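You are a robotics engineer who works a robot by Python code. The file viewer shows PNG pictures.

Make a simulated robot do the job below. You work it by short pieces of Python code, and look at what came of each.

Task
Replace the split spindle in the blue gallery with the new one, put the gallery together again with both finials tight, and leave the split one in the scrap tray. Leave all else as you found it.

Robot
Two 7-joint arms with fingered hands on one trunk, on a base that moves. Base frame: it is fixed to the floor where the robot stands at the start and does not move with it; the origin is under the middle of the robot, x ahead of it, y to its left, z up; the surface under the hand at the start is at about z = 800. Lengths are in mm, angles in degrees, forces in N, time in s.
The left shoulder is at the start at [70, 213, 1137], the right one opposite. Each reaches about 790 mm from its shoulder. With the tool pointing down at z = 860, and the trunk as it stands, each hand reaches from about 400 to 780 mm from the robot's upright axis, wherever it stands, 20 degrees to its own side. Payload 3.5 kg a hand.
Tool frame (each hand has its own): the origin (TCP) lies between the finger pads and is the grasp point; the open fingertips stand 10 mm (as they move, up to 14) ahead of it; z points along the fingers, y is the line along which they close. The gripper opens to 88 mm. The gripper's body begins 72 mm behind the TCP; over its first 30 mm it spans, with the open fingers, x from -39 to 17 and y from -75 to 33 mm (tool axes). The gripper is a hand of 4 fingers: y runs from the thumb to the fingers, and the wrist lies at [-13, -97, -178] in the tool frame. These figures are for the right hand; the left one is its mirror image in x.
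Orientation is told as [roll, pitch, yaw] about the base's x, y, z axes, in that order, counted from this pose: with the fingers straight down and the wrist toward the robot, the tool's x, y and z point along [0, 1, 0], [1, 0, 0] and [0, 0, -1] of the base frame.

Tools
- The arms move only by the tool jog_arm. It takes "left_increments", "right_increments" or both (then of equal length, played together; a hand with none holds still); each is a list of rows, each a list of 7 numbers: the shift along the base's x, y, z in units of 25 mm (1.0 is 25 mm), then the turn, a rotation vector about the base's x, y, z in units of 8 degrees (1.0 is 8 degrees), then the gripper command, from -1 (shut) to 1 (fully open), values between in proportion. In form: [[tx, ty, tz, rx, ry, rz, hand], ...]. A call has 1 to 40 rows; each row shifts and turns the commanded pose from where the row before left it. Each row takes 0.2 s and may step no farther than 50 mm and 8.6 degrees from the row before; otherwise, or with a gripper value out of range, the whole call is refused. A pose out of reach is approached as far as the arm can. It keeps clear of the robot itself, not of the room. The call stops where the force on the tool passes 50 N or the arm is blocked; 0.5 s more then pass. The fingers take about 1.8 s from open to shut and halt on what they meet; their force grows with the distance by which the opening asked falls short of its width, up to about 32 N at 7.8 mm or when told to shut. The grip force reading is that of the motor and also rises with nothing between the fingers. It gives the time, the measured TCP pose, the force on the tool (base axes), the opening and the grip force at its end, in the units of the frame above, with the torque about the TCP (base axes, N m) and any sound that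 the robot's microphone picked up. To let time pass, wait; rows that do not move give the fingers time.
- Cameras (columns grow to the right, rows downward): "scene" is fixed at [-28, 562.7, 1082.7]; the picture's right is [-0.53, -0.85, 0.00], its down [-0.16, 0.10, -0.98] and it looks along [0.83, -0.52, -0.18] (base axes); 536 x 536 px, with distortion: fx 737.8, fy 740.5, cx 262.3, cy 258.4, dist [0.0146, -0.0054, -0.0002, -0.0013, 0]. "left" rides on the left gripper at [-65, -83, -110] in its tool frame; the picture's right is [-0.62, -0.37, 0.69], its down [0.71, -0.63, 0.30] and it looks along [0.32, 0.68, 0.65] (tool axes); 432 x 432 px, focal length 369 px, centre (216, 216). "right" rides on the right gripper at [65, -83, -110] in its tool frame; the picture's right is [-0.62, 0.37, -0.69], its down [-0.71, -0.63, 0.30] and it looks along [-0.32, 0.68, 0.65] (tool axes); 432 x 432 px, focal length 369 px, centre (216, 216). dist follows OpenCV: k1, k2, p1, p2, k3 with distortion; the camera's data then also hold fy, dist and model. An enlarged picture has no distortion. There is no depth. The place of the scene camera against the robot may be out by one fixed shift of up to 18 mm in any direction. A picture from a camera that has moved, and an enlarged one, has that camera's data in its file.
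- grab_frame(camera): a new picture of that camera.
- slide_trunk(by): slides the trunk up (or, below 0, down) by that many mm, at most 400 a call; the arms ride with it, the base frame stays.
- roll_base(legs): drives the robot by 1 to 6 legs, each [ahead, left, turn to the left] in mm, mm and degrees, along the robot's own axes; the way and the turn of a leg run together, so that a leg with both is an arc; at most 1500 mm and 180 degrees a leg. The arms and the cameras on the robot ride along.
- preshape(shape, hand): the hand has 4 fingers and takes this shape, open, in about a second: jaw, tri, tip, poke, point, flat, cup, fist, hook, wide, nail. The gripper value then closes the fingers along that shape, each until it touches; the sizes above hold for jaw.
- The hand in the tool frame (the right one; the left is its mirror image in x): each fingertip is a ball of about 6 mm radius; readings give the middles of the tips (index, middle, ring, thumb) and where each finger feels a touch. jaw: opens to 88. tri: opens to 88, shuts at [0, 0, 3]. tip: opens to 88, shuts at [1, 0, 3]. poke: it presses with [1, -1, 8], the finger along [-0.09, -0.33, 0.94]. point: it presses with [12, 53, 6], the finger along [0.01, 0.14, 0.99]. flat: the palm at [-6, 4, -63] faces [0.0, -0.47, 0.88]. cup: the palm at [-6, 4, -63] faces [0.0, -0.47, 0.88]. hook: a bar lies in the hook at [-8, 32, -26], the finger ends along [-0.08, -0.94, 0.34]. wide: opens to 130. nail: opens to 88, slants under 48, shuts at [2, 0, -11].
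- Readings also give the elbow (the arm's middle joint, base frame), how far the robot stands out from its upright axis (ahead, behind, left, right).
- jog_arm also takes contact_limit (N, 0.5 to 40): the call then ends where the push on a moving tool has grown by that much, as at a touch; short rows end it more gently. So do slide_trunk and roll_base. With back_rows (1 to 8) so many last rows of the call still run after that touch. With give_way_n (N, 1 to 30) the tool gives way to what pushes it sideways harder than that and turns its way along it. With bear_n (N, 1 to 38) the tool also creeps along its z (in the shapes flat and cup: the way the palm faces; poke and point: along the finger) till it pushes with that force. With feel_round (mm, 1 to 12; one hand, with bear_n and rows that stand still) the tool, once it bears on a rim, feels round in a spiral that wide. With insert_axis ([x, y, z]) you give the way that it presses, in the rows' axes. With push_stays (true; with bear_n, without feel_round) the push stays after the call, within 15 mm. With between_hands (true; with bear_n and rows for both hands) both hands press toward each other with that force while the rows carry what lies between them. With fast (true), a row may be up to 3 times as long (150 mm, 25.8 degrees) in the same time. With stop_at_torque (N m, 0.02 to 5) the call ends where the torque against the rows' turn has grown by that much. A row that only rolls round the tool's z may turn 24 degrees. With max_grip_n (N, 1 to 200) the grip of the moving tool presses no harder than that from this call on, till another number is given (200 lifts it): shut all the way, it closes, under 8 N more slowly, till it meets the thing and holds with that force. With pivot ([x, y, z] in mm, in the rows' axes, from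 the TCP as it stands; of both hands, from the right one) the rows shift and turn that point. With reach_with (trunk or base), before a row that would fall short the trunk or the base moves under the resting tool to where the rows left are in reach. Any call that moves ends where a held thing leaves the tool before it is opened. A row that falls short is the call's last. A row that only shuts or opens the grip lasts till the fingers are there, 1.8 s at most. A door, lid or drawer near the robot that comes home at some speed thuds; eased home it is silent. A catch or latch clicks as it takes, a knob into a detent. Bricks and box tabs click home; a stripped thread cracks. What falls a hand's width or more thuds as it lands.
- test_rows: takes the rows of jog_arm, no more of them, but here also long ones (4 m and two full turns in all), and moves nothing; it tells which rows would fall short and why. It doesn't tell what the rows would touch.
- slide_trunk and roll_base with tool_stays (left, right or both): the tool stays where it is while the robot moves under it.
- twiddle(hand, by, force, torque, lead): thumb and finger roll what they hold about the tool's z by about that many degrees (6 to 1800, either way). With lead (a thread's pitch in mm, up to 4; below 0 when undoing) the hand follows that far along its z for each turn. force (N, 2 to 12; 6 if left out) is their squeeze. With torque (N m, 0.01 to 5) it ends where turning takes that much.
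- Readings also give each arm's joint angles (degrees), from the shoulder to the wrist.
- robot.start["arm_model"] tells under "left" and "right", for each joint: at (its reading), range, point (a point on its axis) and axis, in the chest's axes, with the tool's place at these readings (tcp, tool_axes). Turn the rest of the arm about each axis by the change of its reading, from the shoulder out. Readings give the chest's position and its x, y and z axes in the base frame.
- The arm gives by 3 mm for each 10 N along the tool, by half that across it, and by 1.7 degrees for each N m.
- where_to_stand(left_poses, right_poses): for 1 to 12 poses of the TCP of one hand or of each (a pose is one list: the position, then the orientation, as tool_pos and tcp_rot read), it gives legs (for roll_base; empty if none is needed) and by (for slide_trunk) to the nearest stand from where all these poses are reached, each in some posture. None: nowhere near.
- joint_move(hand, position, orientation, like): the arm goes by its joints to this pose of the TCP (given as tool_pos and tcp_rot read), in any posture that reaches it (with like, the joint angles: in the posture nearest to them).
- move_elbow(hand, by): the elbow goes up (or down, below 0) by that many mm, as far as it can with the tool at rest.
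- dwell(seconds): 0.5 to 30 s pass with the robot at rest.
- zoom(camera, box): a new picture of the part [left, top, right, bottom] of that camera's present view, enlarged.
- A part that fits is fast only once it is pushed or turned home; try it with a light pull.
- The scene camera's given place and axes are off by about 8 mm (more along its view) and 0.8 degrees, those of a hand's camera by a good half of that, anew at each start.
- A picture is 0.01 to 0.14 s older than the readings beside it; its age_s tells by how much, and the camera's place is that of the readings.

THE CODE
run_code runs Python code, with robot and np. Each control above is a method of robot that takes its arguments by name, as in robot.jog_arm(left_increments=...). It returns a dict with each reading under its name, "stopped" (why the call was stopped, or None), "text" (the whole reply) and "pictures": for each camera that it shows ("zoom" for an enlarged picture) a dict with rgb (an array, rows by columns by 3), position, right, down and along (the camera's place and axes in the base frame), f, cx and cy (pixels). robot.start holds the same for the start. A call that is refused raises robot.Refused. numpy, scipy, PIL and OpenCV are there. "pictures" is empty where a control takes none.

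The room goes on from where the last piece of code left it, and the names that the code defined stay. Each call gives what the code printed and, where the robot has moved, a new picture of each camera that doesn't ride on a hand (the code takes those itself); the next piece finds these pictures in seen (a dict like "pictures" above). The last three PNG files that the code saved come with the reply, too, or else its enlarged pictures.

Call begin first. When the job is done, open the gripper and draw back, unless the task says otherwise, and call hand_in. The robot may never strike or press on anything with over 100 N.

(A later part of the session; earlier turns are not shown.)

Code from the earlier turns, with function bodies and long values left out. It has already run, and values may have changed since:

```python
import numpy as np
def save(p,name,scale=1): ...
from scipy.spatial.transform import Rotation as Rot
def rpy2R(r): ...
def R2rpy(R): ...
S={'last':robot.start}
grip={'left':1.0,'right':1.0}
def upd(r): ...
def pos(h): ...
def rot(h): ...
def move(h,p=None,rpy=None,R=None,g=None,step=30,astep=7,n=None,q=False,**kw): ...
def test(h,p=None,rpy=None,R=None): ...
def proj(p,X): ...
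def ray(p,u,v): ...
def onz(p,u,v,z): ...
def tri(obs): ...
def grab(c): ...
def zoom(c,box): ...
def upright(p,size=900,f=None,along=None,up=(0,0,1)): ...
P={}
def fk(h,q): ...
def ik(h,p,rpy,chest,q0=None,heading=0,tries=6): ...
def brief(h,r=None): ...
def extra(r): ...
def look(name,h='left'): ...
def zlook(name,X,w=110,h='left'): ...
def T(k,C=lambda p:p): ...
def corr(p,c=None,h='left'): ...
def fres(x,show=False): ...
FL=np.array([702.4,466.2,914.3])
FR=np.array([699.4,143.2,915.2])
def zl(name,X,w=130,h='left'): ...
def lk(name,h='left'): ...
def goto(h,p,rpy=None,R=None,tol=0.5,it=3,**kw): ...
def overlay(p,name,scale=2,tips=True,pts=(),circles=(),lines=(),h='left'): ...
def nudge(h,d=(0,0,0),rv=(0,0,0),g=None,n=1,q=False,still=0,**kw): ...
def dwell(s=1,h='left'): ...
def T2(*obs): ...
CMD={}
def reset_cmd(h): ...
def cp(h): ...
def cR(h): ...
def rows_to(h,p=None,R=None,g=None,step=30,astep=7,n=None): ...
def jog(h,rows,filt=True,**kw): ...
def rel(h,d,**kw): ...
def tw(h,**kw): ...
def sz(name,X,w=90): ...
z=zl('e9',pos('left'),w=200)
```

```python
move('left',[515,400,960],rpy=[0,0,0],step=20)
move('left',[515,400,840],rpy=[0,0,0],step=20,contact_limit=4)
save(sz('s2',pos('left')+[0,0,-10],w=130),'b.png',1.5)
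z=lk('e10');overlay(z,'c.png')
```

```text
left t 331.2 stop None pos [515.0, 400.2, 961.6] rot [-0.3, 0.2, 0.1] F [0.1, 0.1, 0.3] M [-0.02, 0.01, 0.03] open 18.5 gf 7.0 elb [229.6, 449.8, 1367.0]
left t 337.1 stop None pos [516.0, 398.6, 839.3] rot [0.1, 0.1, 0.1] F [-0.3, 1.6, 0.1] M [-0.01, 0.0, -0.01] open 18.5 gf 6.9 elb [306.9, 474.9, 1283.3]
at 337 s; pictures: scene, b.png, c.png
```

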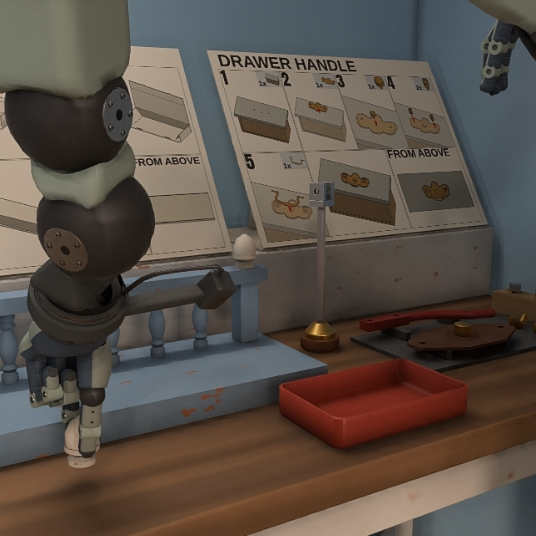

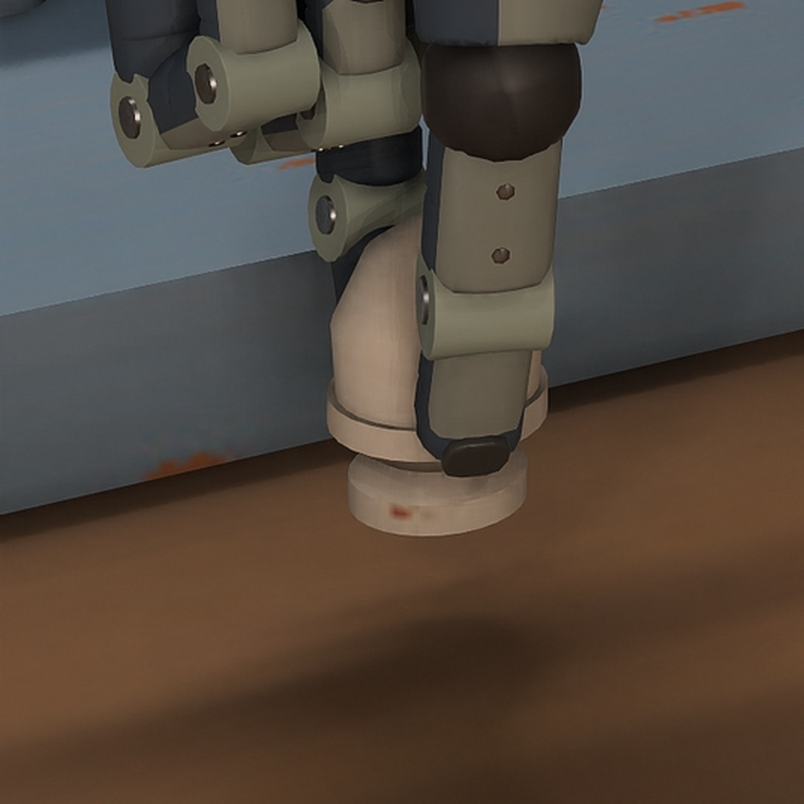

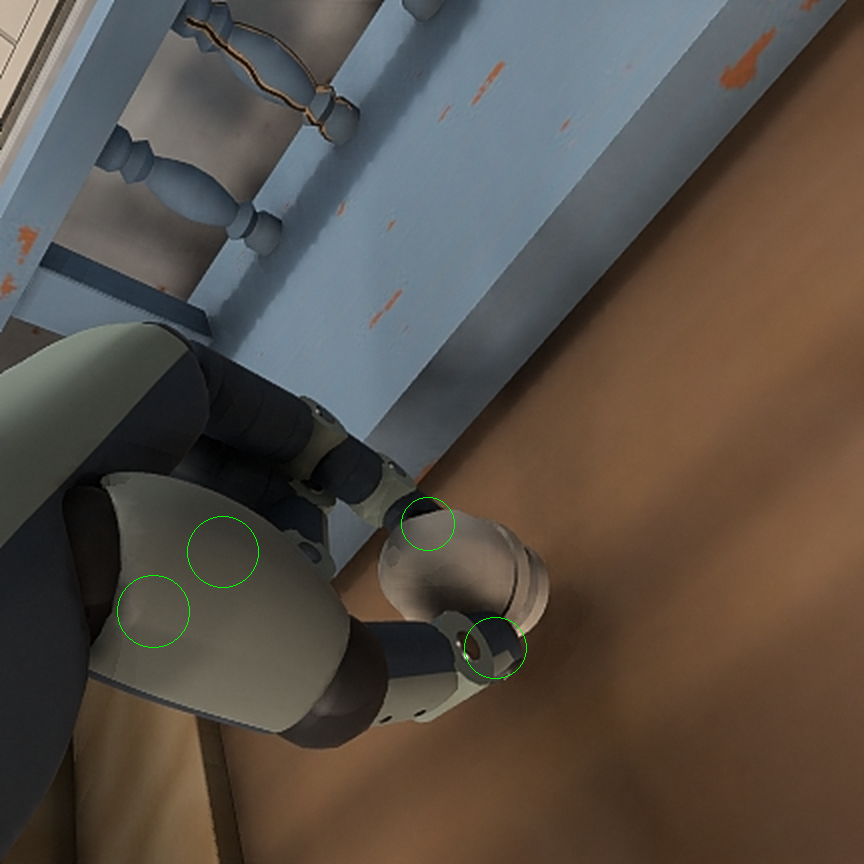

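```python
nudge('left',[0,0,-12],n=4,contact_limit=2.5)
if not S['last']['stopped']: nudge('left',[0,0,-12],n=16,contact_limit=2)
dwell(0.6)
save(sz('s3',pos('left')+[0,0,-10],w=100),'a.png',1.5)
```

```text
left t 338.3 stop None pos [515.9, 399.2, 827.9] rot [0.1, 0.1, 0.1] F [-0.5, -0.2, -0.2] M [0.02, -0.04, 0.0] open 19.0 gf 7.0 elb [311.4, 480.4, 1276.0]
left t 341.2 stop stopped in row 12 (left hand): the force on the tool changed by as much as was asked; the commanded pose now lies on the row's line, as far along as the tool got pos [514.0, 399.1, 821.5] rot [0.1, 0.0, 0.1] F [0.6, 0.4, 1.0] M [-0.01, -0.03, -0.02] open 18.9 gf 7.3 elb [311.8, 483.4, 1265.3]
   >> stopped in row 12 (left hand): the force on the tool changed by as much as was asked; the commanded pose now lies on the row's line, as far along as the tool got
left t 341.9 stop None pos [514.0, 399.2, 821.5] rot [0.1, 0.0, 0.1] F [0.2, 0.2, 1.3] M [-0.03, -0.04, -0.04] open 18.9 gf 7.0 elb [311.8, 483.4, 1265.3]
at 342 s; pictures: scene, a.png
```

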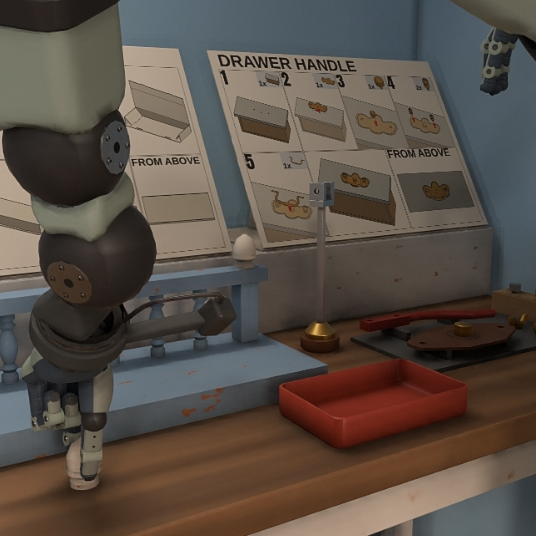

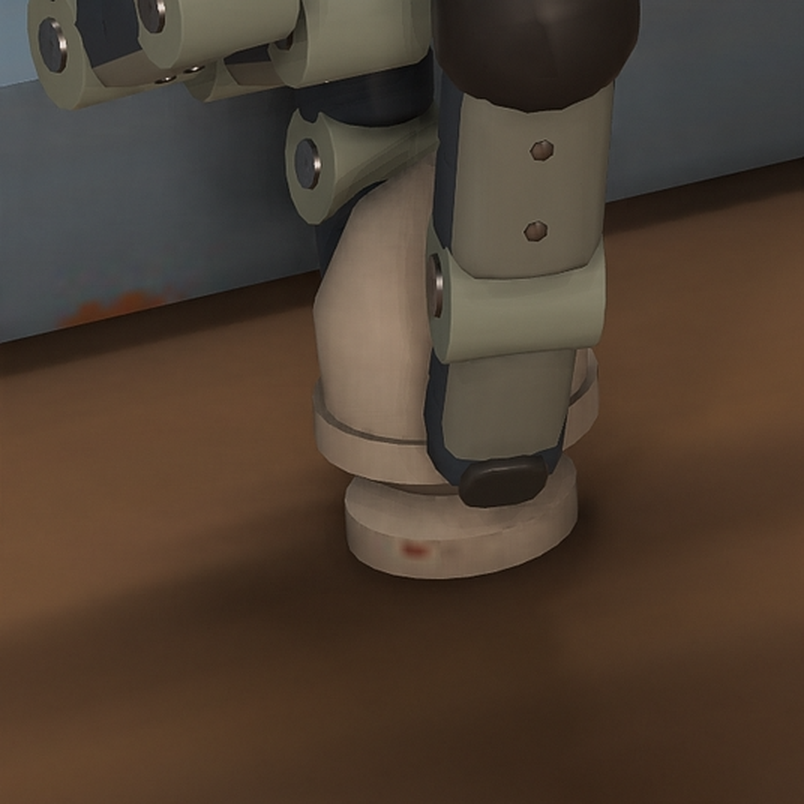

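```python
def g_for(w): return w/44-1
def open_slow(h,w0,w1,step=3):
    ws=list(np.arange(w0,w1,step))+[w1]
    r=jog(h,[[0]*6+[g_for(w)] for w in ws]);brief(h);return r
open_slow('left',18,42)
save(sz('s4',pos('left')+[0,0,-10],w=100),'a.png',1.5)
nudge('left',[0,0,50],n=5)
FINL=np.array([514.5,399.2,800])
z=zl('f1',FINL+[0,0,20],w=150);overlay(z,'b.png',tips=False,pts=[FINL+[0,0,38.2]],circles=[(FINL+[0,0,15.5],13.5)])
move('left',[560,380,1000],step=25)
move('left',[699.4,143.2,1000],rpy=[0,0,-45],step=25)
z=zl('f2',FR+[0,0,20],w=150);overlay(z,'c.png',tips=False,pts=[FR+[0,0,37.6]],circles=[(FR+[0,0,15.5],13.5)])
print(S['last']['text'])
```

```text
left t 344.6 stop None pos [514.0, 399.3, 821.1] rot [0.1, 0.1, 0.1] F [-0.6, 0.0, 0.3] M [-0.02, 0.0, -0.03] open 40.6 gf 0.1 elb [311.8, 483.4, 1265.3]
left t 346.0 stop None pos [513.9, 399.4, 870.8] rot [0.1, 0.0, 0.1] F [-0.8, 0.2, 0.3] M [-0.01, 0.02, 0.0] open 40.3 gf 0.1 elb [289.2, 471.4, 1309.2]
left t 347.8 stop None pos [561.6, 379.8, 1000.1] rot [0.1, 0.1, 0.1] F [0.1, 0.3, -0.6] M [0.02, 0.0, 0.0] open 40.3 gf 0.1 elb [243.7, 418.8, 1378.5]
left t 351.0 stop None pos [700.2, 143.6, 998.2] rot [-0.2, -0.1, -44.8] F [0.2, 0.7, 0.2] M [0.02, 0.03, 0.04] open 40.3 gf 0.0 elb [382.0, 310.8, 1300.4]
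clock: 351.0
left_tool_pos: [700.2, 143.6, 998.2]
left_tcp_rot: [-0.2, -0.1, -44.8]
left_ft_force: [0.2, 0.7, 0.2]
left_moment: [0.02, 0.03, 0.04]
left_opening: 40.3
left_grasp_force: 0.0
left_shape: tip
left_fingertips: [[0.6, 25.7, 3.2], [7.0, -3.7, -39.3], [20.9, -6.1, -47.2], [0.2, -27.0, 2.4]]
left_joint angles: [129.1, 7.0, 20.7, 73.8, -4.1, -28.9, -38.9]
left_elbow: [382.0, 310.8, 1300.4]
right_tool_pos: [420.6, 1.6, 1114.3]
right_tcp_rot: [-0.2, 4.8, 12.9]
right_ft_force: [-0.5, -0.3, -0.3]
right_moment: [0.0, -0.01, 0.04]
right_opening: 87.6
right_grasp_force: 0.1
right_shape: jaw
right_fingertips: [[4.6, 48.6, 2.6], [-8.6, 50.2, 2.9], [-22.9, 49.4, -0.1], [0.0, -50.7, 1.1]]
right_joint angles: [156.2, 29.3, 76.4, 132.0, 65.4, -23.1, 4.4]
right_elbow: [253.6, -260.5, 1380.3]
left joints allow a turn about the tool's z of: [50.0, -80.0]
trunk travel left (down, up): [-699.0, 141.0]
robot x, y, heading: [67.1, 71.0, -0.3]
stands out: [680.0, 265.0, 303.0, 397.0]
chest position: [70.5, 70.7, 1135.0]
chest axes: [[1.0, -0.0008, -0.0031], [0.0008, 1.0, 0.0001], [0.0031, -0.0001, 1.0]]
stops so far: 2
at 351 s; pictures: scene, a.png, b.png, c.png
```

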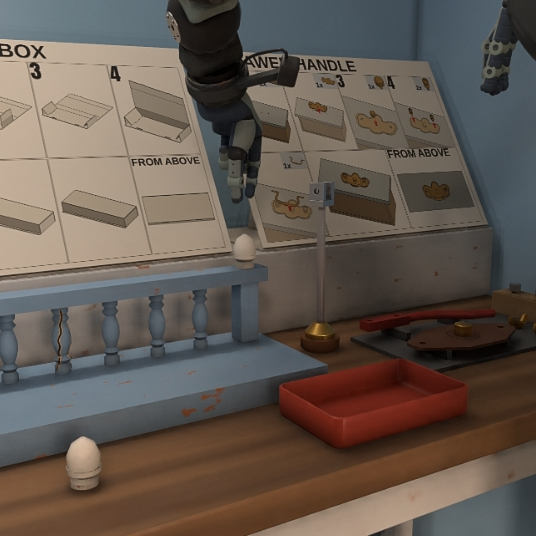

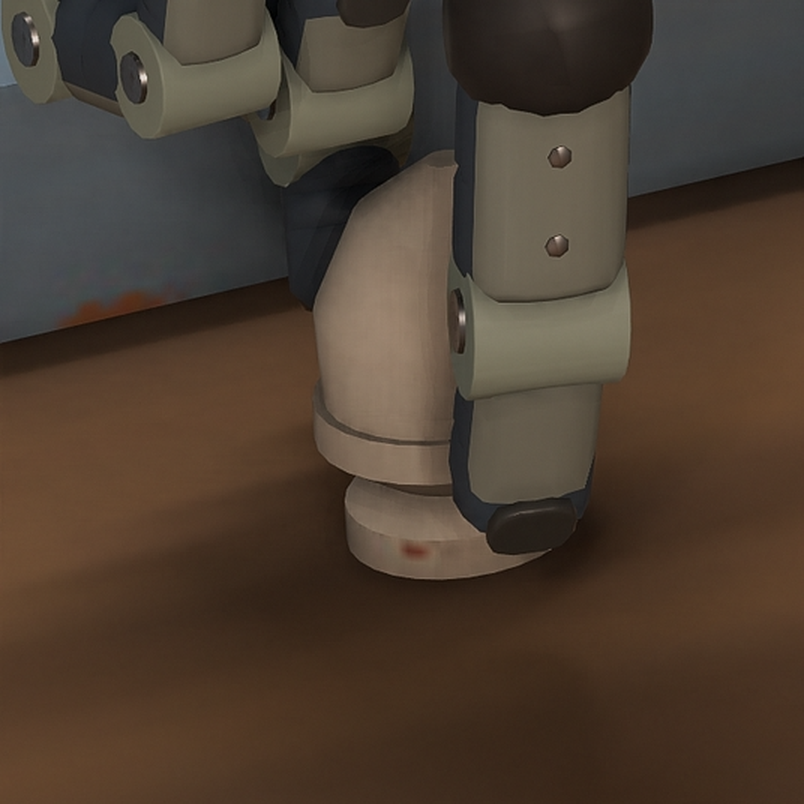

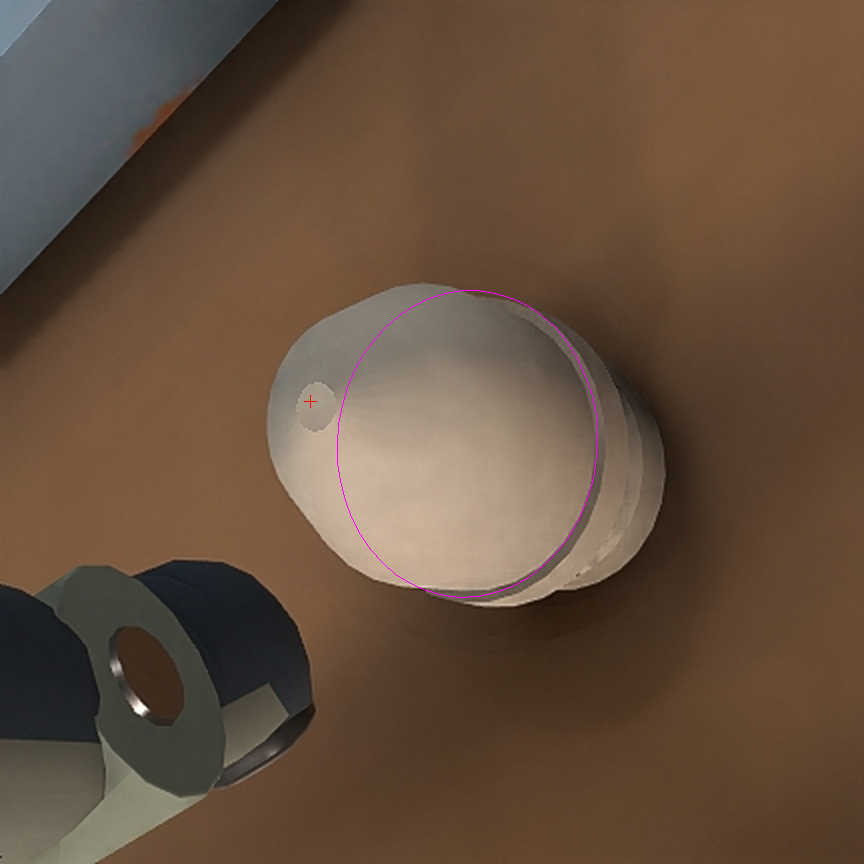

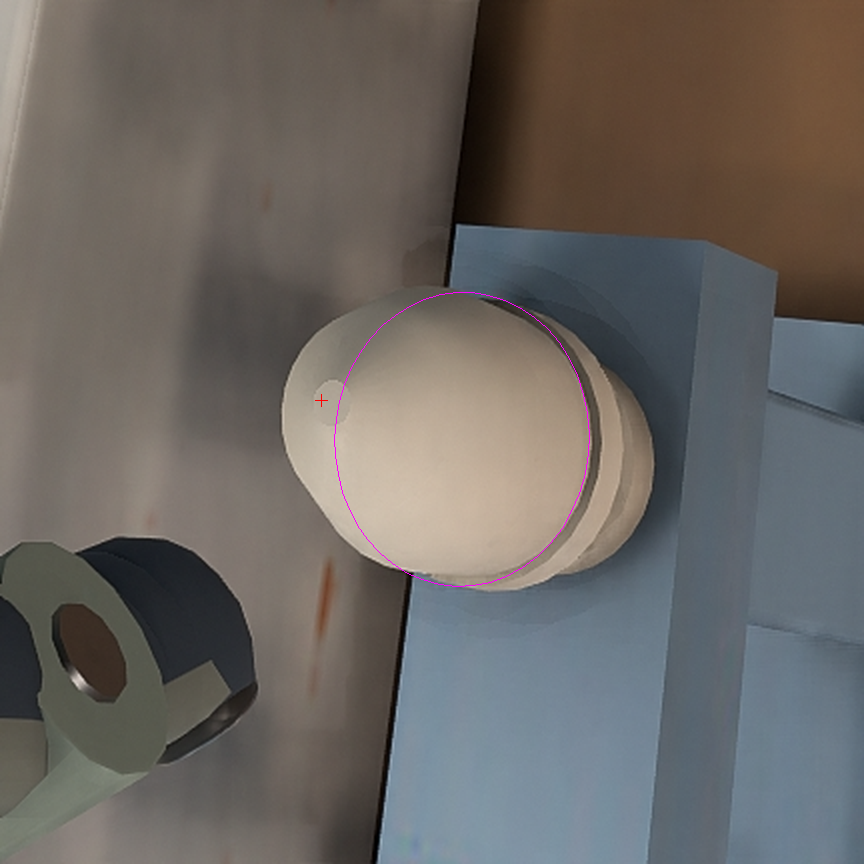

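```python
move('left',[699.4,143.0,936.5],rpy=[0,0,-60],step=10,contact_limit=5)
z=zl('f3',pos('left'),w=200);overlay(z,'a.png',pts=[FR+[0,0,37.6]],circles=[(FR+[0,0,15.5],13.5)])
def meanFM(h='left',n=8):
    F=[];M=[]
    for i in range(n):
        r=upd(robot.dwell(seconds=0.5));F.append(r[h+'_ft_force']);M.append(r[h+'_moment'])
    return np.mean(F,0).round(2),np.mean(M,0).round(3)
print('free',meanFM())
nudge('left',g=-1,max_grip_n=12,still=3);print(S['last']['left_fingertips'],S['last'].get('left_touch'))
print('grip',meanFM())
for i in range(10):
    nudge('left',rv=[0,0,1.5],q=True)
    print(S['last']['left_tcp_rot'][2],meanFM(n=6))
```

```text
left t 354.6 stop None pos [699.8, 142.7, 936.8] rot [0.2, -0.2, -60.0] F [-0.4, -0.8, 0.3] M [0.01, 0.02, -0.02] open 40.3 gf 0.1 elb [406.7, 315.8, 1249.8]
free (array([0.12, 0.17, 0.  ]), array([-0.018, -0.004, -0.006]))
left t 360.7 stop None pos [700.3, 142.7, 936.6] rot [0.2, -0.2, -60.0] F [1.9, 0.3, 0.3] M [-0.01, 0.02, 0.02] open 20.6 gf 11.9 elb [406.7, 315.8, 1249.8]
[[-0.1, 17.1, 3.1], [7.0, -3.0, -45.7], [21.1, -5.6, -51.6], [-0.3, -17.7, 1.3]] [[-0.7, 13.5, 2.6], None, None, [0.5, -13.5, 2.0]]
grip (array([ 0.89, -0.32, -0.04]), array([-0.009, -0.015,  0.022]))
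-58.7 (array([ 2.17, -0.37, -0.1 ]), array([-0.01 , -0.028,  0.027]))
-57.2 (array([ 0.7 , -0.7 ,  0.02]), array([-0.018,  0.   , -0.02 ]))
-55.7 (array([ 2.22, -0.35,  0.18]), array([-0.017, -0.018, -0.028]))
-54.2 (array([ 2.08, -0.18,  0.22]), array([-0.022, -0.03 , -0.043]))
-52.9 (array([ 0.55,  0.2 , -0.43]), array([-0.013, -0.012, -0.003]))
-51.3 (array([ 0.78, -2.22, -0.48]), array([-0.023, -0.018, -0.008]))
-49.9 (array([-0.8 , -1.52,  0.  ]), array([-0.025, -0.013, -0.047]))
-48.4 (array([-0.8 , -1.18,  0.12]), array([-0.023, -0.005, -0.05 ]))
-46.7 (array([ 0.87, -2.53,  0.43]), array([-0.028, -0.028, -0.043]))
-45.4 (array([ 1.18, -2.15,  0.07]), array([-0.025, -0.008, -0.032]))
at 401 s; pictures: scene, a.png
```

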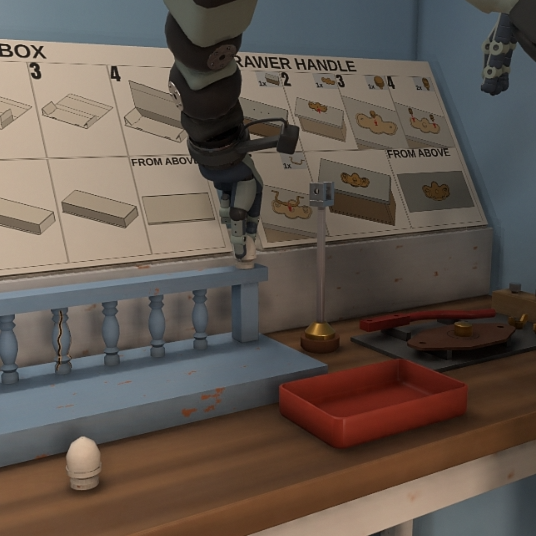

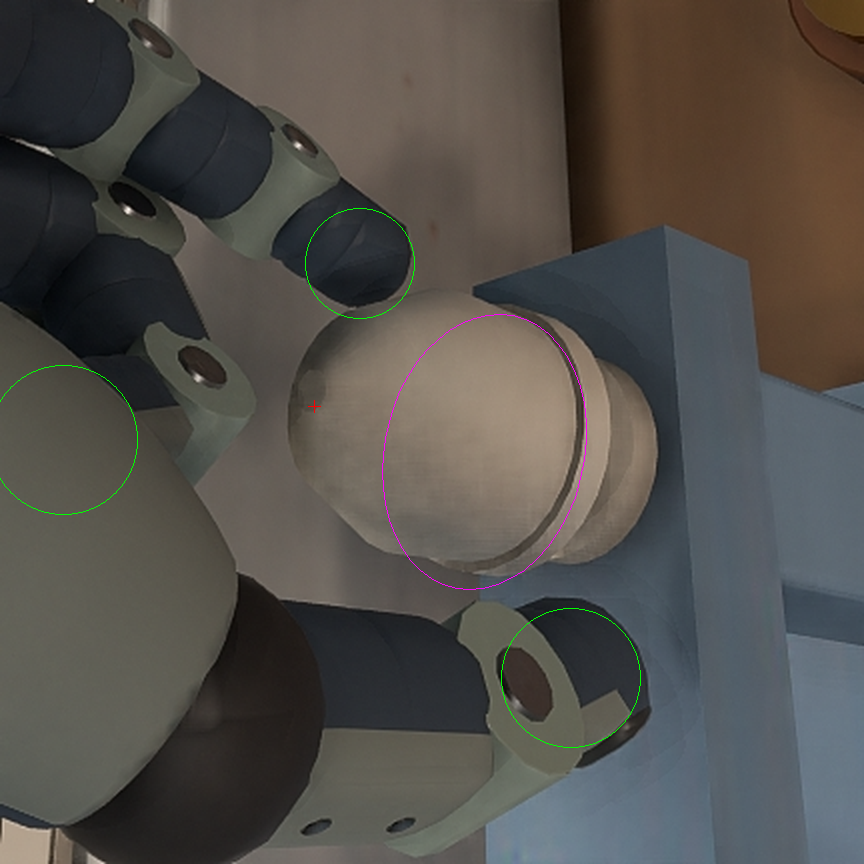

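```python
for i in range(5):
    nudge('left',rv=[0,0,8],n=2,q=True)
    print(S['last']['left_tcp_rot'][2],meanFM(n=5))
turned=55
C0=np.array([699.8,142.3,936.5])
def stroke_off(c,y0=-75,y1=-5,force=7,pitch=1.0):
    global turned
    nudge('left',g=g_for(36),still=1,q=True)
    z=c[2]+turned/360*pitch
    move('left',[c[0],c[1],z],rpy=[0,0,y0],astep=8,q=True)
    assert not S['last']['stopped'],S['last']['stopped']
    nudge('left',g=-1,max_grip_n=force,still=1,q=True)
    r=nudge('left',[0,0,(y1-y0)/360*pitch],rv=[0,0,y1-y0],n=10,q=True,filt=False)
    turned+=y1-y0
    print(turned,end=' ');brief('left')
    assert not r['stopped']
for i in range(4): stroke_off(C0)
z=zl('f4',pos('left'),w=200);overlay(z,'a.png',pts=[FR+[0,0,37.6+1]],circles=[(FR+[0,0,16.5],13.5)])
```

```text
-37.2 (array([ 1.9 , -2.5 , -0.02]), array([-0.022,  0.004, -0.034]))
-28.8 (array([ 1.74, -2.82, -0.12]), array([-0.032, -0.03 , -0.032]))
-21.2 (array([ 1.66, -1.74, -0.3 ]), array([-0.014, -0.036, -0.014]))
-13.0 (array([ 2.32, -1.72,  0.26]), array([-0.018, -0.018, -0.016]))
-5.0 (array([ 2.62, -0.14,  0.1 ]), array([-0.016, -0.022, -0.014]))
125 left t 425.0 stop None pos [699.1, 142.1, 937.2] rot [-0.1, -0.2, -4.8] F [-0.1, 1.2, 0.6] M [0.01, -0.02, -0.01] open 20.3 gf 7.1 elb [388.7, 263.4, 1288.0]
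195 left t 433.8 stop None pos [701.2, 141.7, 935.9] rot [-0.3, 0.0, -5.0] F [1.2, 1.0, 0.5] M [-0.02, -0.01, -0.04] open 19.5 gf 7.3 elb [391.7, 264.2, 1289.8]
265 left t 442.0 stop None pos [699.0, 142.6, 936.2] rot [-0.2, 0.2, -5.1] F [-0.4, -0.6, -0.3] M [-0.04, 0.02, -0.01] open 21.8 gf 6.9 elb [387.5, 262.6, 1289.1]
335 left t 450.7 stop None pos [698.1, 143.7, 937.8] rot [0.1, 0.2, -5.0] F [0.4, 0.7, -0.1] M [0.02, -0.04, -0.03] open 20.2 gf 6.9 elb [384.9, 260.4, 1292.1]
at 451 s; pictures: scene, a.png
```

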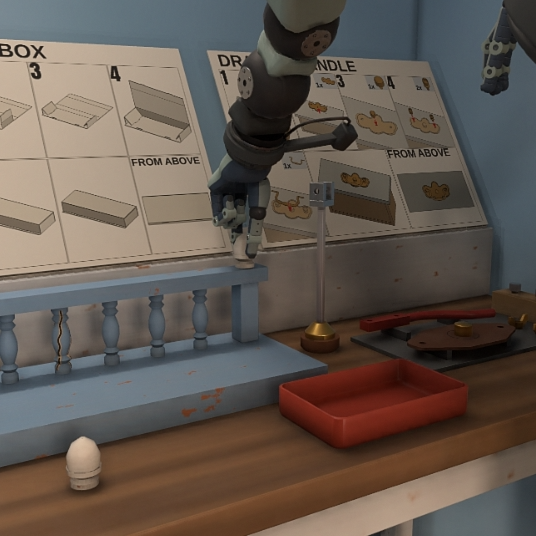

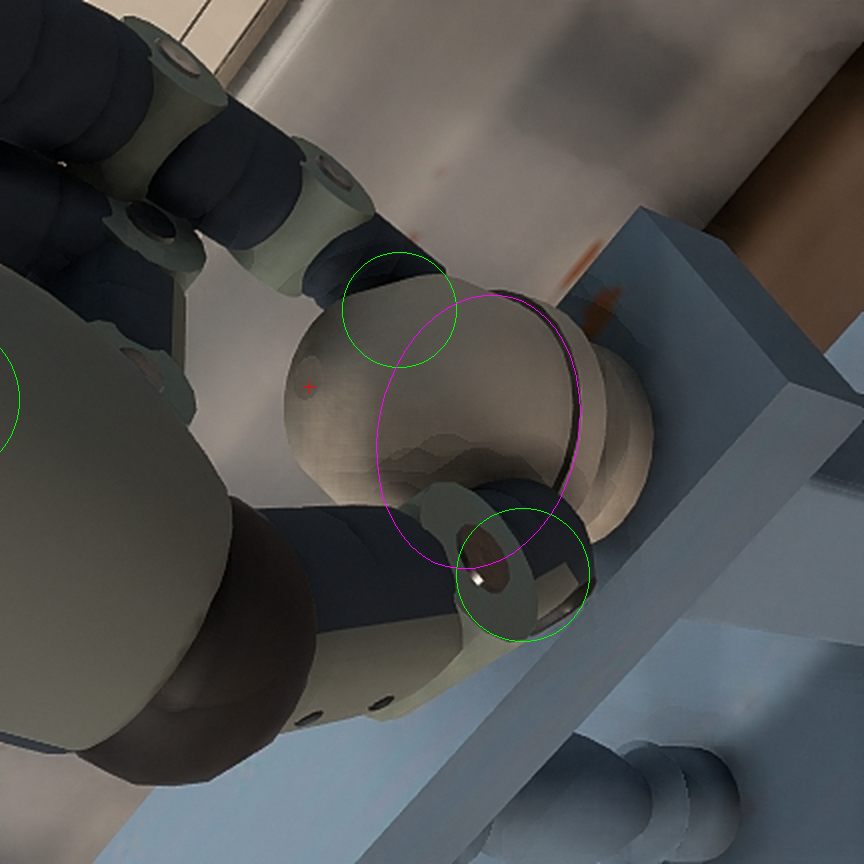

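```python
for i in range(15): stroke_off(C0)
z=zoom('scene',[200,220,290,310]);save(z,'a.png',1.5)
```

```text
405 left t 459.7 stop None pos [700.1, 143.2, 936.5] rot [0.1, -0.1, -4.9] F [2.5, -0.7, -0.2] M [-0.02, 0.01, 0.01] open 19.6 gf 7.1 elb [388.8, 259.4, 1293.3]
475 left t 467.8 stop None pos [700.2, 143.5, 937.0] rot [-0.1, 0.0, -5.1] F [3.4, -0.7, 0.1] M [0.01, 0.01, -0.02] open 19.2 gf 7.2 elb [387.1, 260.3, 1289.4]
545 left t 475.9 stop None pos [699.9, 142.8, 936.6] rot [0.0, 0.0, -4.8] F [4.2, -1.2, -0.3] M [0.01, -0.04, 0.0] open 18.1 gf 7.2 elb [386.0, 259.1, 1292.0]
615 left t 484.4 stop None pos [699.3, 141.9, 935.5] rot [0.0, 0.1, -5.1] F [3.7, -1.3, -0.2] M [-0.03, -0.02, -0.01] open 20.5 gf 7.1 elb [385.0, 257.4, 1292.0]
685 left t 493.6 stop None pos [699.0, 142.0, 936.6] rot [-0.1, 0.1, -4.9] F [2.2, 0.5, 0.2] M [0.0, -0.06, -0.03] open 19.9 gf 6.3 elb [389.5, 259.8, 1292.7]
755 left t 502.3 stop None pos [699.4, 142.7, 937.7] rot [-0.1, 0.0, -4.9] F [1.6, 1.4, -0.5] M [-0.03, -0.03, 0.0] open 19.7 gf 6.3 elb [387.0, 258.0, 1292.7]
825 left t 510.4 stop None pos [700.2, 142.7, 936.6] rot [-0.1, 0.0, -4.9] F [1.1, 1.9, -1.0] M [0.01, -0.01, 0.0] open 19.1 gf 6.9 elb [387.0, 257.9, 1293.2]
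895 left t 518.9 stop None pos [699.5, 143.8, 936.1] rot [-0.1, 0.0, -4.8] F [1.6, 1.6, -0.7] M [0.02, -0.04, -0.01] open 19.1 gf 7.0 elb [385.3, 253.7, 1294.1]
965 left t 527.0 stop None pos [699.8, 142.2, 939.0] rot [0.0, 0.0, -4.8] F [0.8, 2.1, 0.1] M [0.02, -0.03, -0.03] open 20.5 gf 7.0 elb [388.3, 257.9, 1294.7]
1035 left t 535.2 stop None pos [699.7, 140.9, 937.7] rot [-0.2, -0.1, -4.9] F [1.5, 1.2, 0.1] M [0.01, 0.0, -0.02] open 19.9 gf 6.8 elb [386.0, 253.6, 1291.6]
1105 left t 543.2 stop None pos [699.9, 143.2, 938.0] rot [0.0, -0.1, -5.1] F [2.6, -1.3, 1.2] M [-0.05, -0.04, -0.03] open 18.5 gf 6.9 elb [382.4, 255.8, 1297.2]
1175 left t 551.9 stop None pos [699.6, 143.5, 937.4] rot [-0.1, 0.1, -4.7] F [-0.1, 3.3, -1.1] M [0.01, 0.0, -0.03] open 21.0 gf 6.5 elb [383.4, 248.7, 1294.8]
1245 left t 560.5 stop None pos [698.9, 143.2, 938.6] rot [0.2, 0.1, -5.0] F [0.4, 1.1, -0.2] M [0.03, 0.01, -0.03] open 17.0 gf 6.7 elb [384.0, 251.4, 1295.0]
1315 left t 569.3 stop None pos [698.1, 143.7, 937.8] rot [-0.1, 0.2, -4.9] F [-0.3, 1.3, -0.7] M [-0.01, 0.01, 0.0] open 20.0 gf 6.9 elb [386.6, 253.2, 1294.0]
1385 left t 578.2 stop None pos [699.9, 143.9, 938.2] rot [0.3, -0.1, -4.7] F [-1.4, 0.6, 0.6] M [-0.02, 0.03, -0.02] open 18.2 gf 6.8 elb [383.5, 247.9, 1292.4]
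at 578 s; pictures: scene, a.png
```

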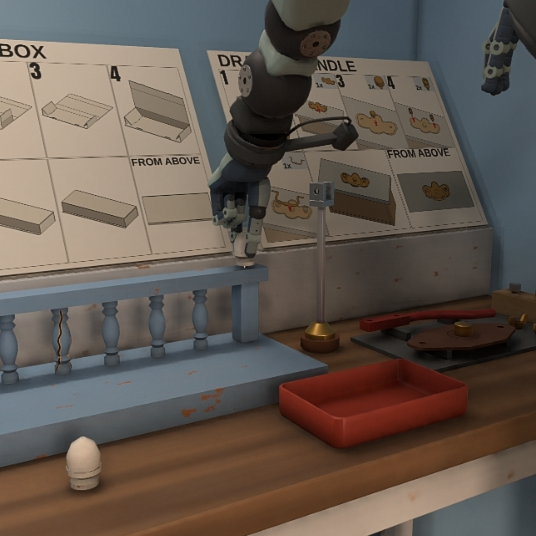

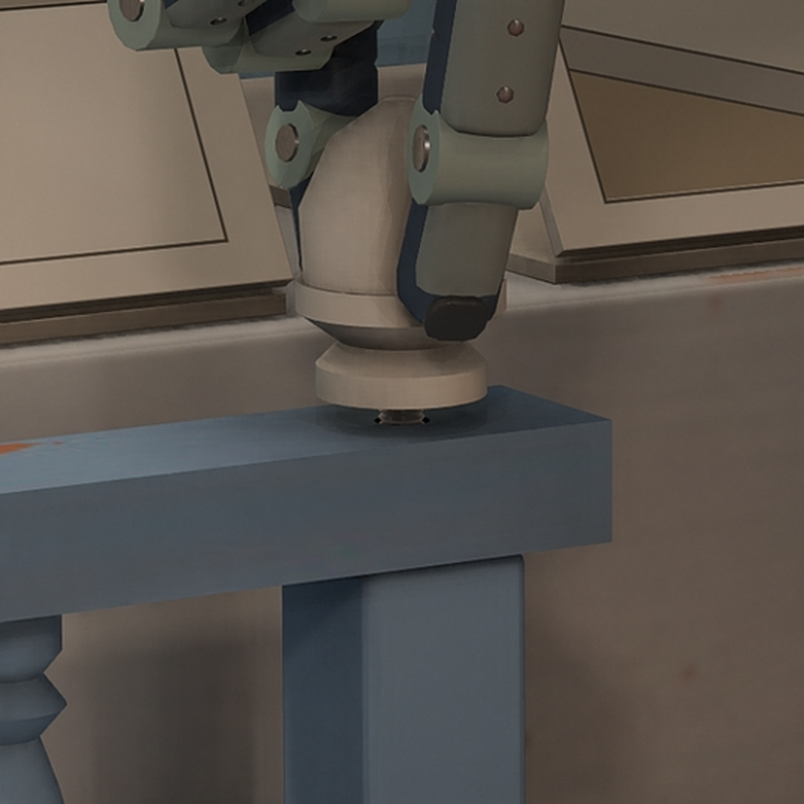

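```python
def pulltest(d=4):
    z0=cp('left')[2]
    r=nudge('left',[0,0,d],n=8,contact_limit=2.2,q=True,filt=False)
    F=meanFM(n=2)[0]
    print('pull',bool(r['stopped']),pos('left'),F)
    if r['stopped'] or F[2]<-1.5:
        move('left',np.r_[cp('left')[:2],z0],q=True);return False
    return True
for i in range(5):
    stroke_off(C0+[0,0,0.7])
    if pulltest(): break
z=zoom('scene',[200,220,290,310]);save(z,'a.png',1.5)
```

```text
1455 left t 586.4 stop None pos [699.2, 142.8, 938.3] rot [-0.1, -0.1, -4.9] F [0.4, 1.5, 0.2] M [0.02, -0.02, -0.04] open 18.2 gf 7.4 elb [383.9, 251.9, 1294.8]
pull True [699.2 142.7 938.3] [ 0.1   1.7  -0.15]
1525 left t 598.5 stop None pos [700.2, 142.1, 943.5] rot [0.2, 0.0, -4.7] F [-1.0, 1.7, -0.6] M [0.05, 0.01, 0.01] open 22.7 gf 7.0 elb [382.9, 241.1, 1297.5]
pull False [698.9 140.8 946.8] [-0.65  1.   -0.5 ]
at 602 s; pictures: scene, a.png
```

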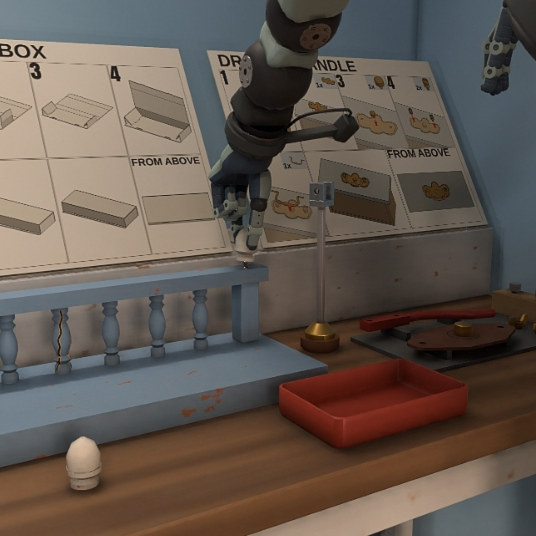

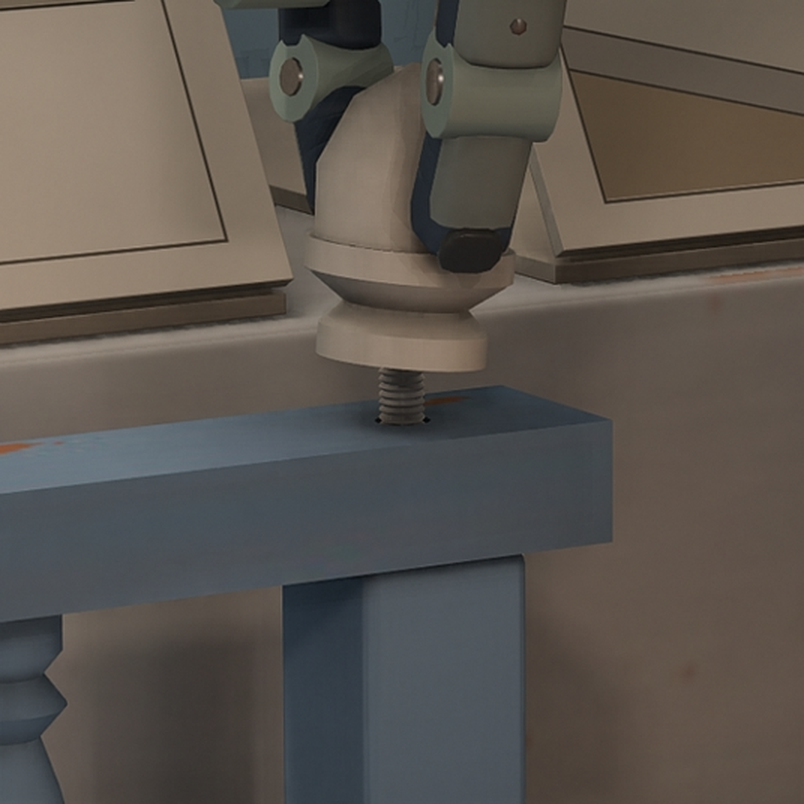

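```python
nudge('left',[0,0,10],n=8,contact_limit=3)
nudge('left',[0,0,30],n=4)
z=zl('g1',FR+[0,0,8],w=150);overlay(z,'a.png',tips=False,pts=[FR])
move('left',[620,260,1000],rpy=[0,0,0],step=15)
move('left',[510,310,960],rpy=[0,0,0],step=20)
move('left',[510,310,835],rpy=[0,0,0],step=20,contact_limit=4)
save(sz('s5',pos('left')+[0,0,-10],w=100),'b.png',1.5)
```

```text
left t 603.7 stop None pos [700.4, 141.9, 955.6] rot [0.2, 0.0, -4.9] F [-0.2, 0.7, 0.0] M [0.04, -0.03, -0.02] open 22.3 gf 6.7 elb [374.5, 243.9, 1301.9]
left t 604.8 stop None pos [699.5, 142.0, 984.7] rot [0.2, 0.0, -4.9] F [-0.1, 0.4, 0.0] M [0.0, -0.02, -0.03] open 22.3 gf 6.9 elb [363.5, 246.8, 1319.9]
left t 607.4 stop None pos [621.2, 260.2, 1001.3] rot [0.1, -0.1, 0.0] F [0.7, 0.3, 0.0] M [-0.01, -0.05, -0.01] open 22.3 gf 6.8 elb [305.9, 330.7, 1374.1]
left t 609.3 stop None pos [510.8, 311.1, 960.1] rot [0.0, -0.2, 0.0] F [-0.6, -0.2, 0.3] M [-0.02, 0.03, 0.01] open 22.3 gf 6.9 elb [260.8, 382.1, 1384.2]
left t 614.6 stop None pos [510.9, 311.1, 835.7] rot [0.1, -0.1, 0.1] F [0.0, -0.7, 0.1] M [-0.03, 0.04, 0.0] open 22.2 gf 6.9 elb [360.6, 394.7, 1296.2]
at 615 s; pictures: scene, a.png, b.png
```

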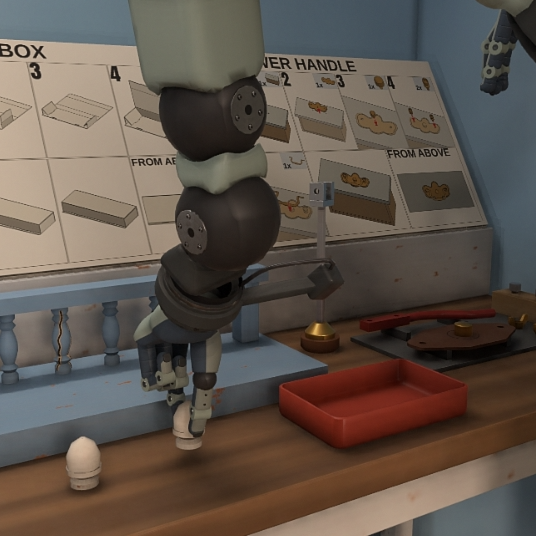

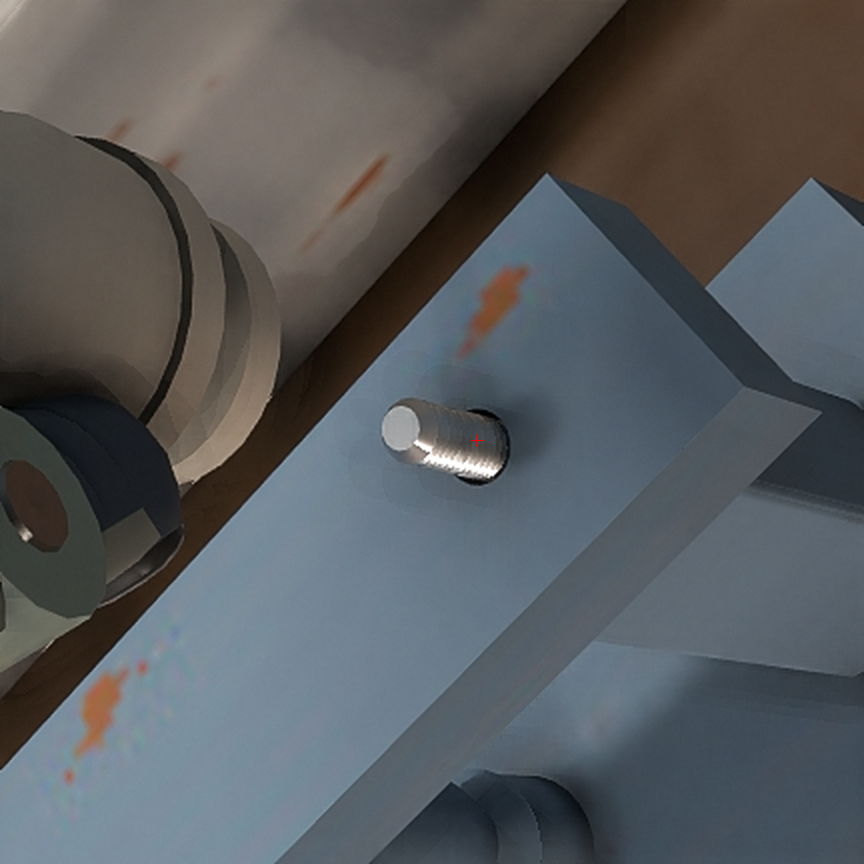

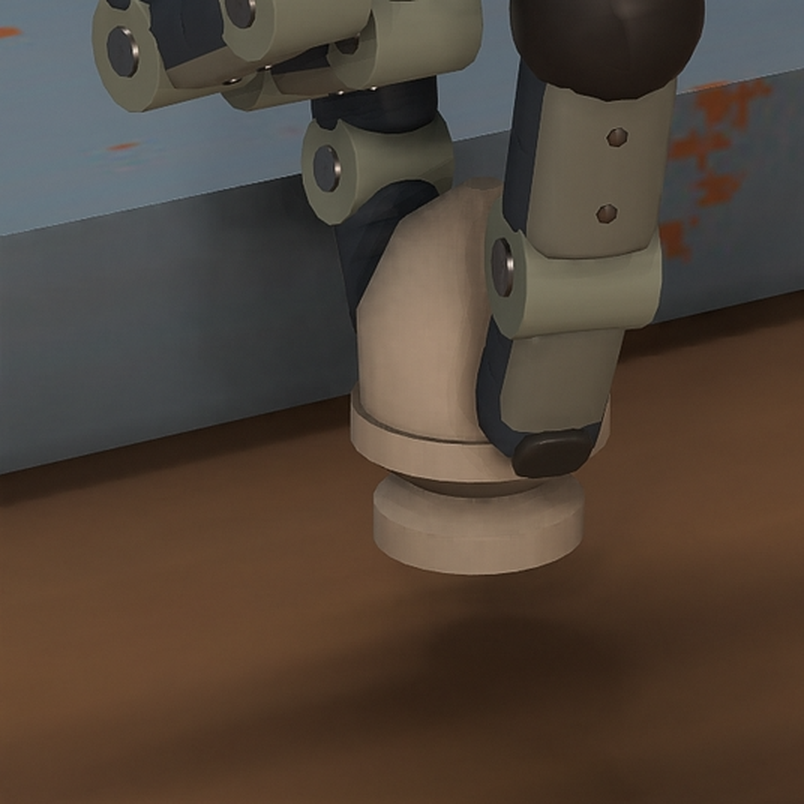

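```python
nudge('left',[0,0,-7],n=3,contact_limit=2.5)
if not S['last']['stopped']: nudge('left',[0,0,-12],n=16,contact_limit=2)
print(meanFM(n=2))
if S['last']['left_ft_force'][2]>0.5 or pos('left')[2]<823:
    open_slow('left',21,42)
    FINR=np.r_[pos('left')[:2],800]
    nudge('left',[0,0,50],n=5)
    z=zl('g2',FINR+[0,0,20],w=150);overlay(z,'b.png',tips=False,pts=[FINR+[0,0,38.2]],circles=[(FINR+[0,0,15.5],13.5)])
```

```text
left t 615.6 stop None pos [510.6, 310.1, 828.6] rot [0.1, -0.1, 0.0] F [-0.9, 0.7, 0.2] M [0.01, 0.03, -0.01] open 22.2 gf 7.1 elb [366.0, 391.3, 1292.2]
left t 617.6 stop stopped in row 8 (left hand): the force on the tool changed by as much as was asked; the commanded pose now lies on the row's line, as far along as the tool got pos [510.8, 310.1, 823.8] rot [0.1, -0.1, 0.0] F [-1.3, 0.3, 1.9] M [0.01, -0.02, 0.02] open 21.6 gf 6.7 elb [370.2, 392.9, 1286.9]
   >> stopped in row 8 (left hand): the force on the tool changed by as much as was asked; the commanded pose now lies on the row's line, as far along as the tool got
(array([-0.3 ,  1.1 ,  1.85]), array([ 0.015, -0.01 ,  0.   ]))
left t 621.8 stop None pos [510.9, 310.6, 823.7] rot [0.1, -0.1, 0.0] F [0.1, -0.3, 1.3] M [-0.01, 0.0, 0.01] open 39.9 gf 0.0 elb [366.6, 393.6, 1285.4]
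left t 623.8 stop None pos [510.4, 308.8, 874.1] rot [0.1, -0.1, 0.0] F [0.7, -0.3, -0.6] M [-0.01, -0.03, -0.01] open 40.0 gf 0.0 elb [330.3, 387.3, 1327.6]
at 624 s; pictures: scene, b.png
```

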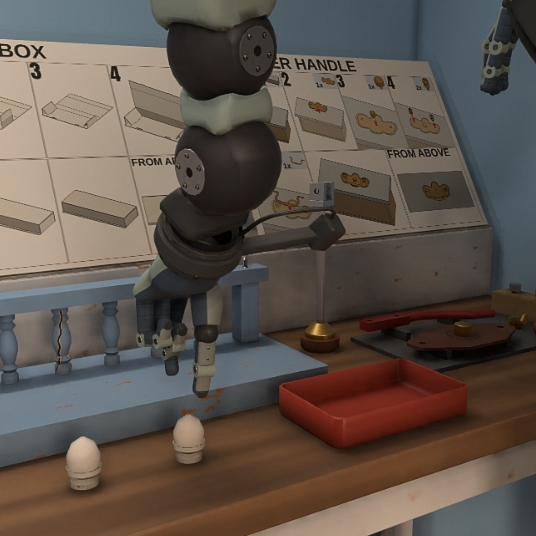

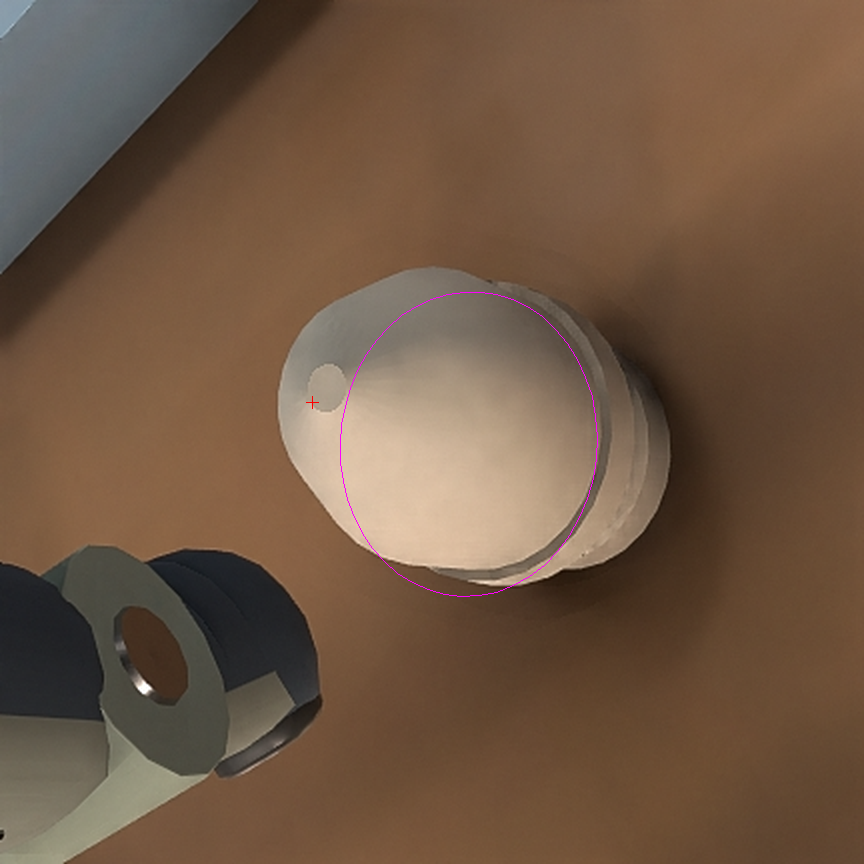

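```python
FINR=onz(P['g2'],327/2,388/2,838.2);FINR[2]=800;FINL=onz(P['f1'],316/2,406/2,838.2);FINL[2]=800;print(FINL,FINR)
move('left',[560,305,1010],step=25)
r=upd(robot.preshape(shape='tri',hand='left'));grip['left']=1;print(r['left_fingertips'])
move('left',[600,420,1080],step=25,g=g_for(50))
P['ref_R']=zoom('scene',[200,220,290,310]);P['ref_M']=zoom('scene',[85,260,215,390]);P['ref_L']=zoom('scene',[0,270,130,400])
save(P['ref_R'],'a.png',1.5)
move('left',[700.9,304.7,960],rpy=[0,0,-0.55],step=25)
print(S['last']['left_fingertips'])
overlay(lk('h1'),'b.png',lines=[[[688.7,489.2,914.1],[685,120.4,915.4],[712.8,120.1,915.3],[716.6,489,914.1]]])
```

```text
[513.84429127 398.97645868 800.        ] [510.9269942  308.76216311 800.        ]
left t 625.5 stop None pos [559.2, 302.8, 1010.7] rot [0.1, 0.0, 0.0] F [0.0, -0.2, -0.4] M [0.02, 0.0, 0.01] open 40.0 gf 0.1 elb [257.0, 363.1, 1391.7]
[[-7.0, 48.9, 3.8], [7.4, 44.2, 4.1], [21.6, -6.5, -47.1], [-0.1, -50.2, 1.9]]
left t 628.2 stop None pos [599.8, 421.3, 1079.8] rot [0.0, 0.0, 0.0] F [0.0, -0.1, 0.4] M [-0.02, 0.02, 0.03] open 51.8 gf 0.1 elb [236.0, 410.5, 1384.2]
left t 630.4 stop None pos [701.1, 305.5, 959.2] rot [0.0, 0.3, -0.5] F [-0.2, -0.4, -0.2] M [-0.04, 0.02, -0.02] open 51.6 gf 0.0 elb [365.3, 343.1, 1315.3]
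[[-7.1, 30.8, 4.0], [6.6, 30.3, 3.0], [20.9, -6.2, -45.6], [0.3, -32.2, 3.1]]
at 630 s; pictures: scene, a.png, b.png
```

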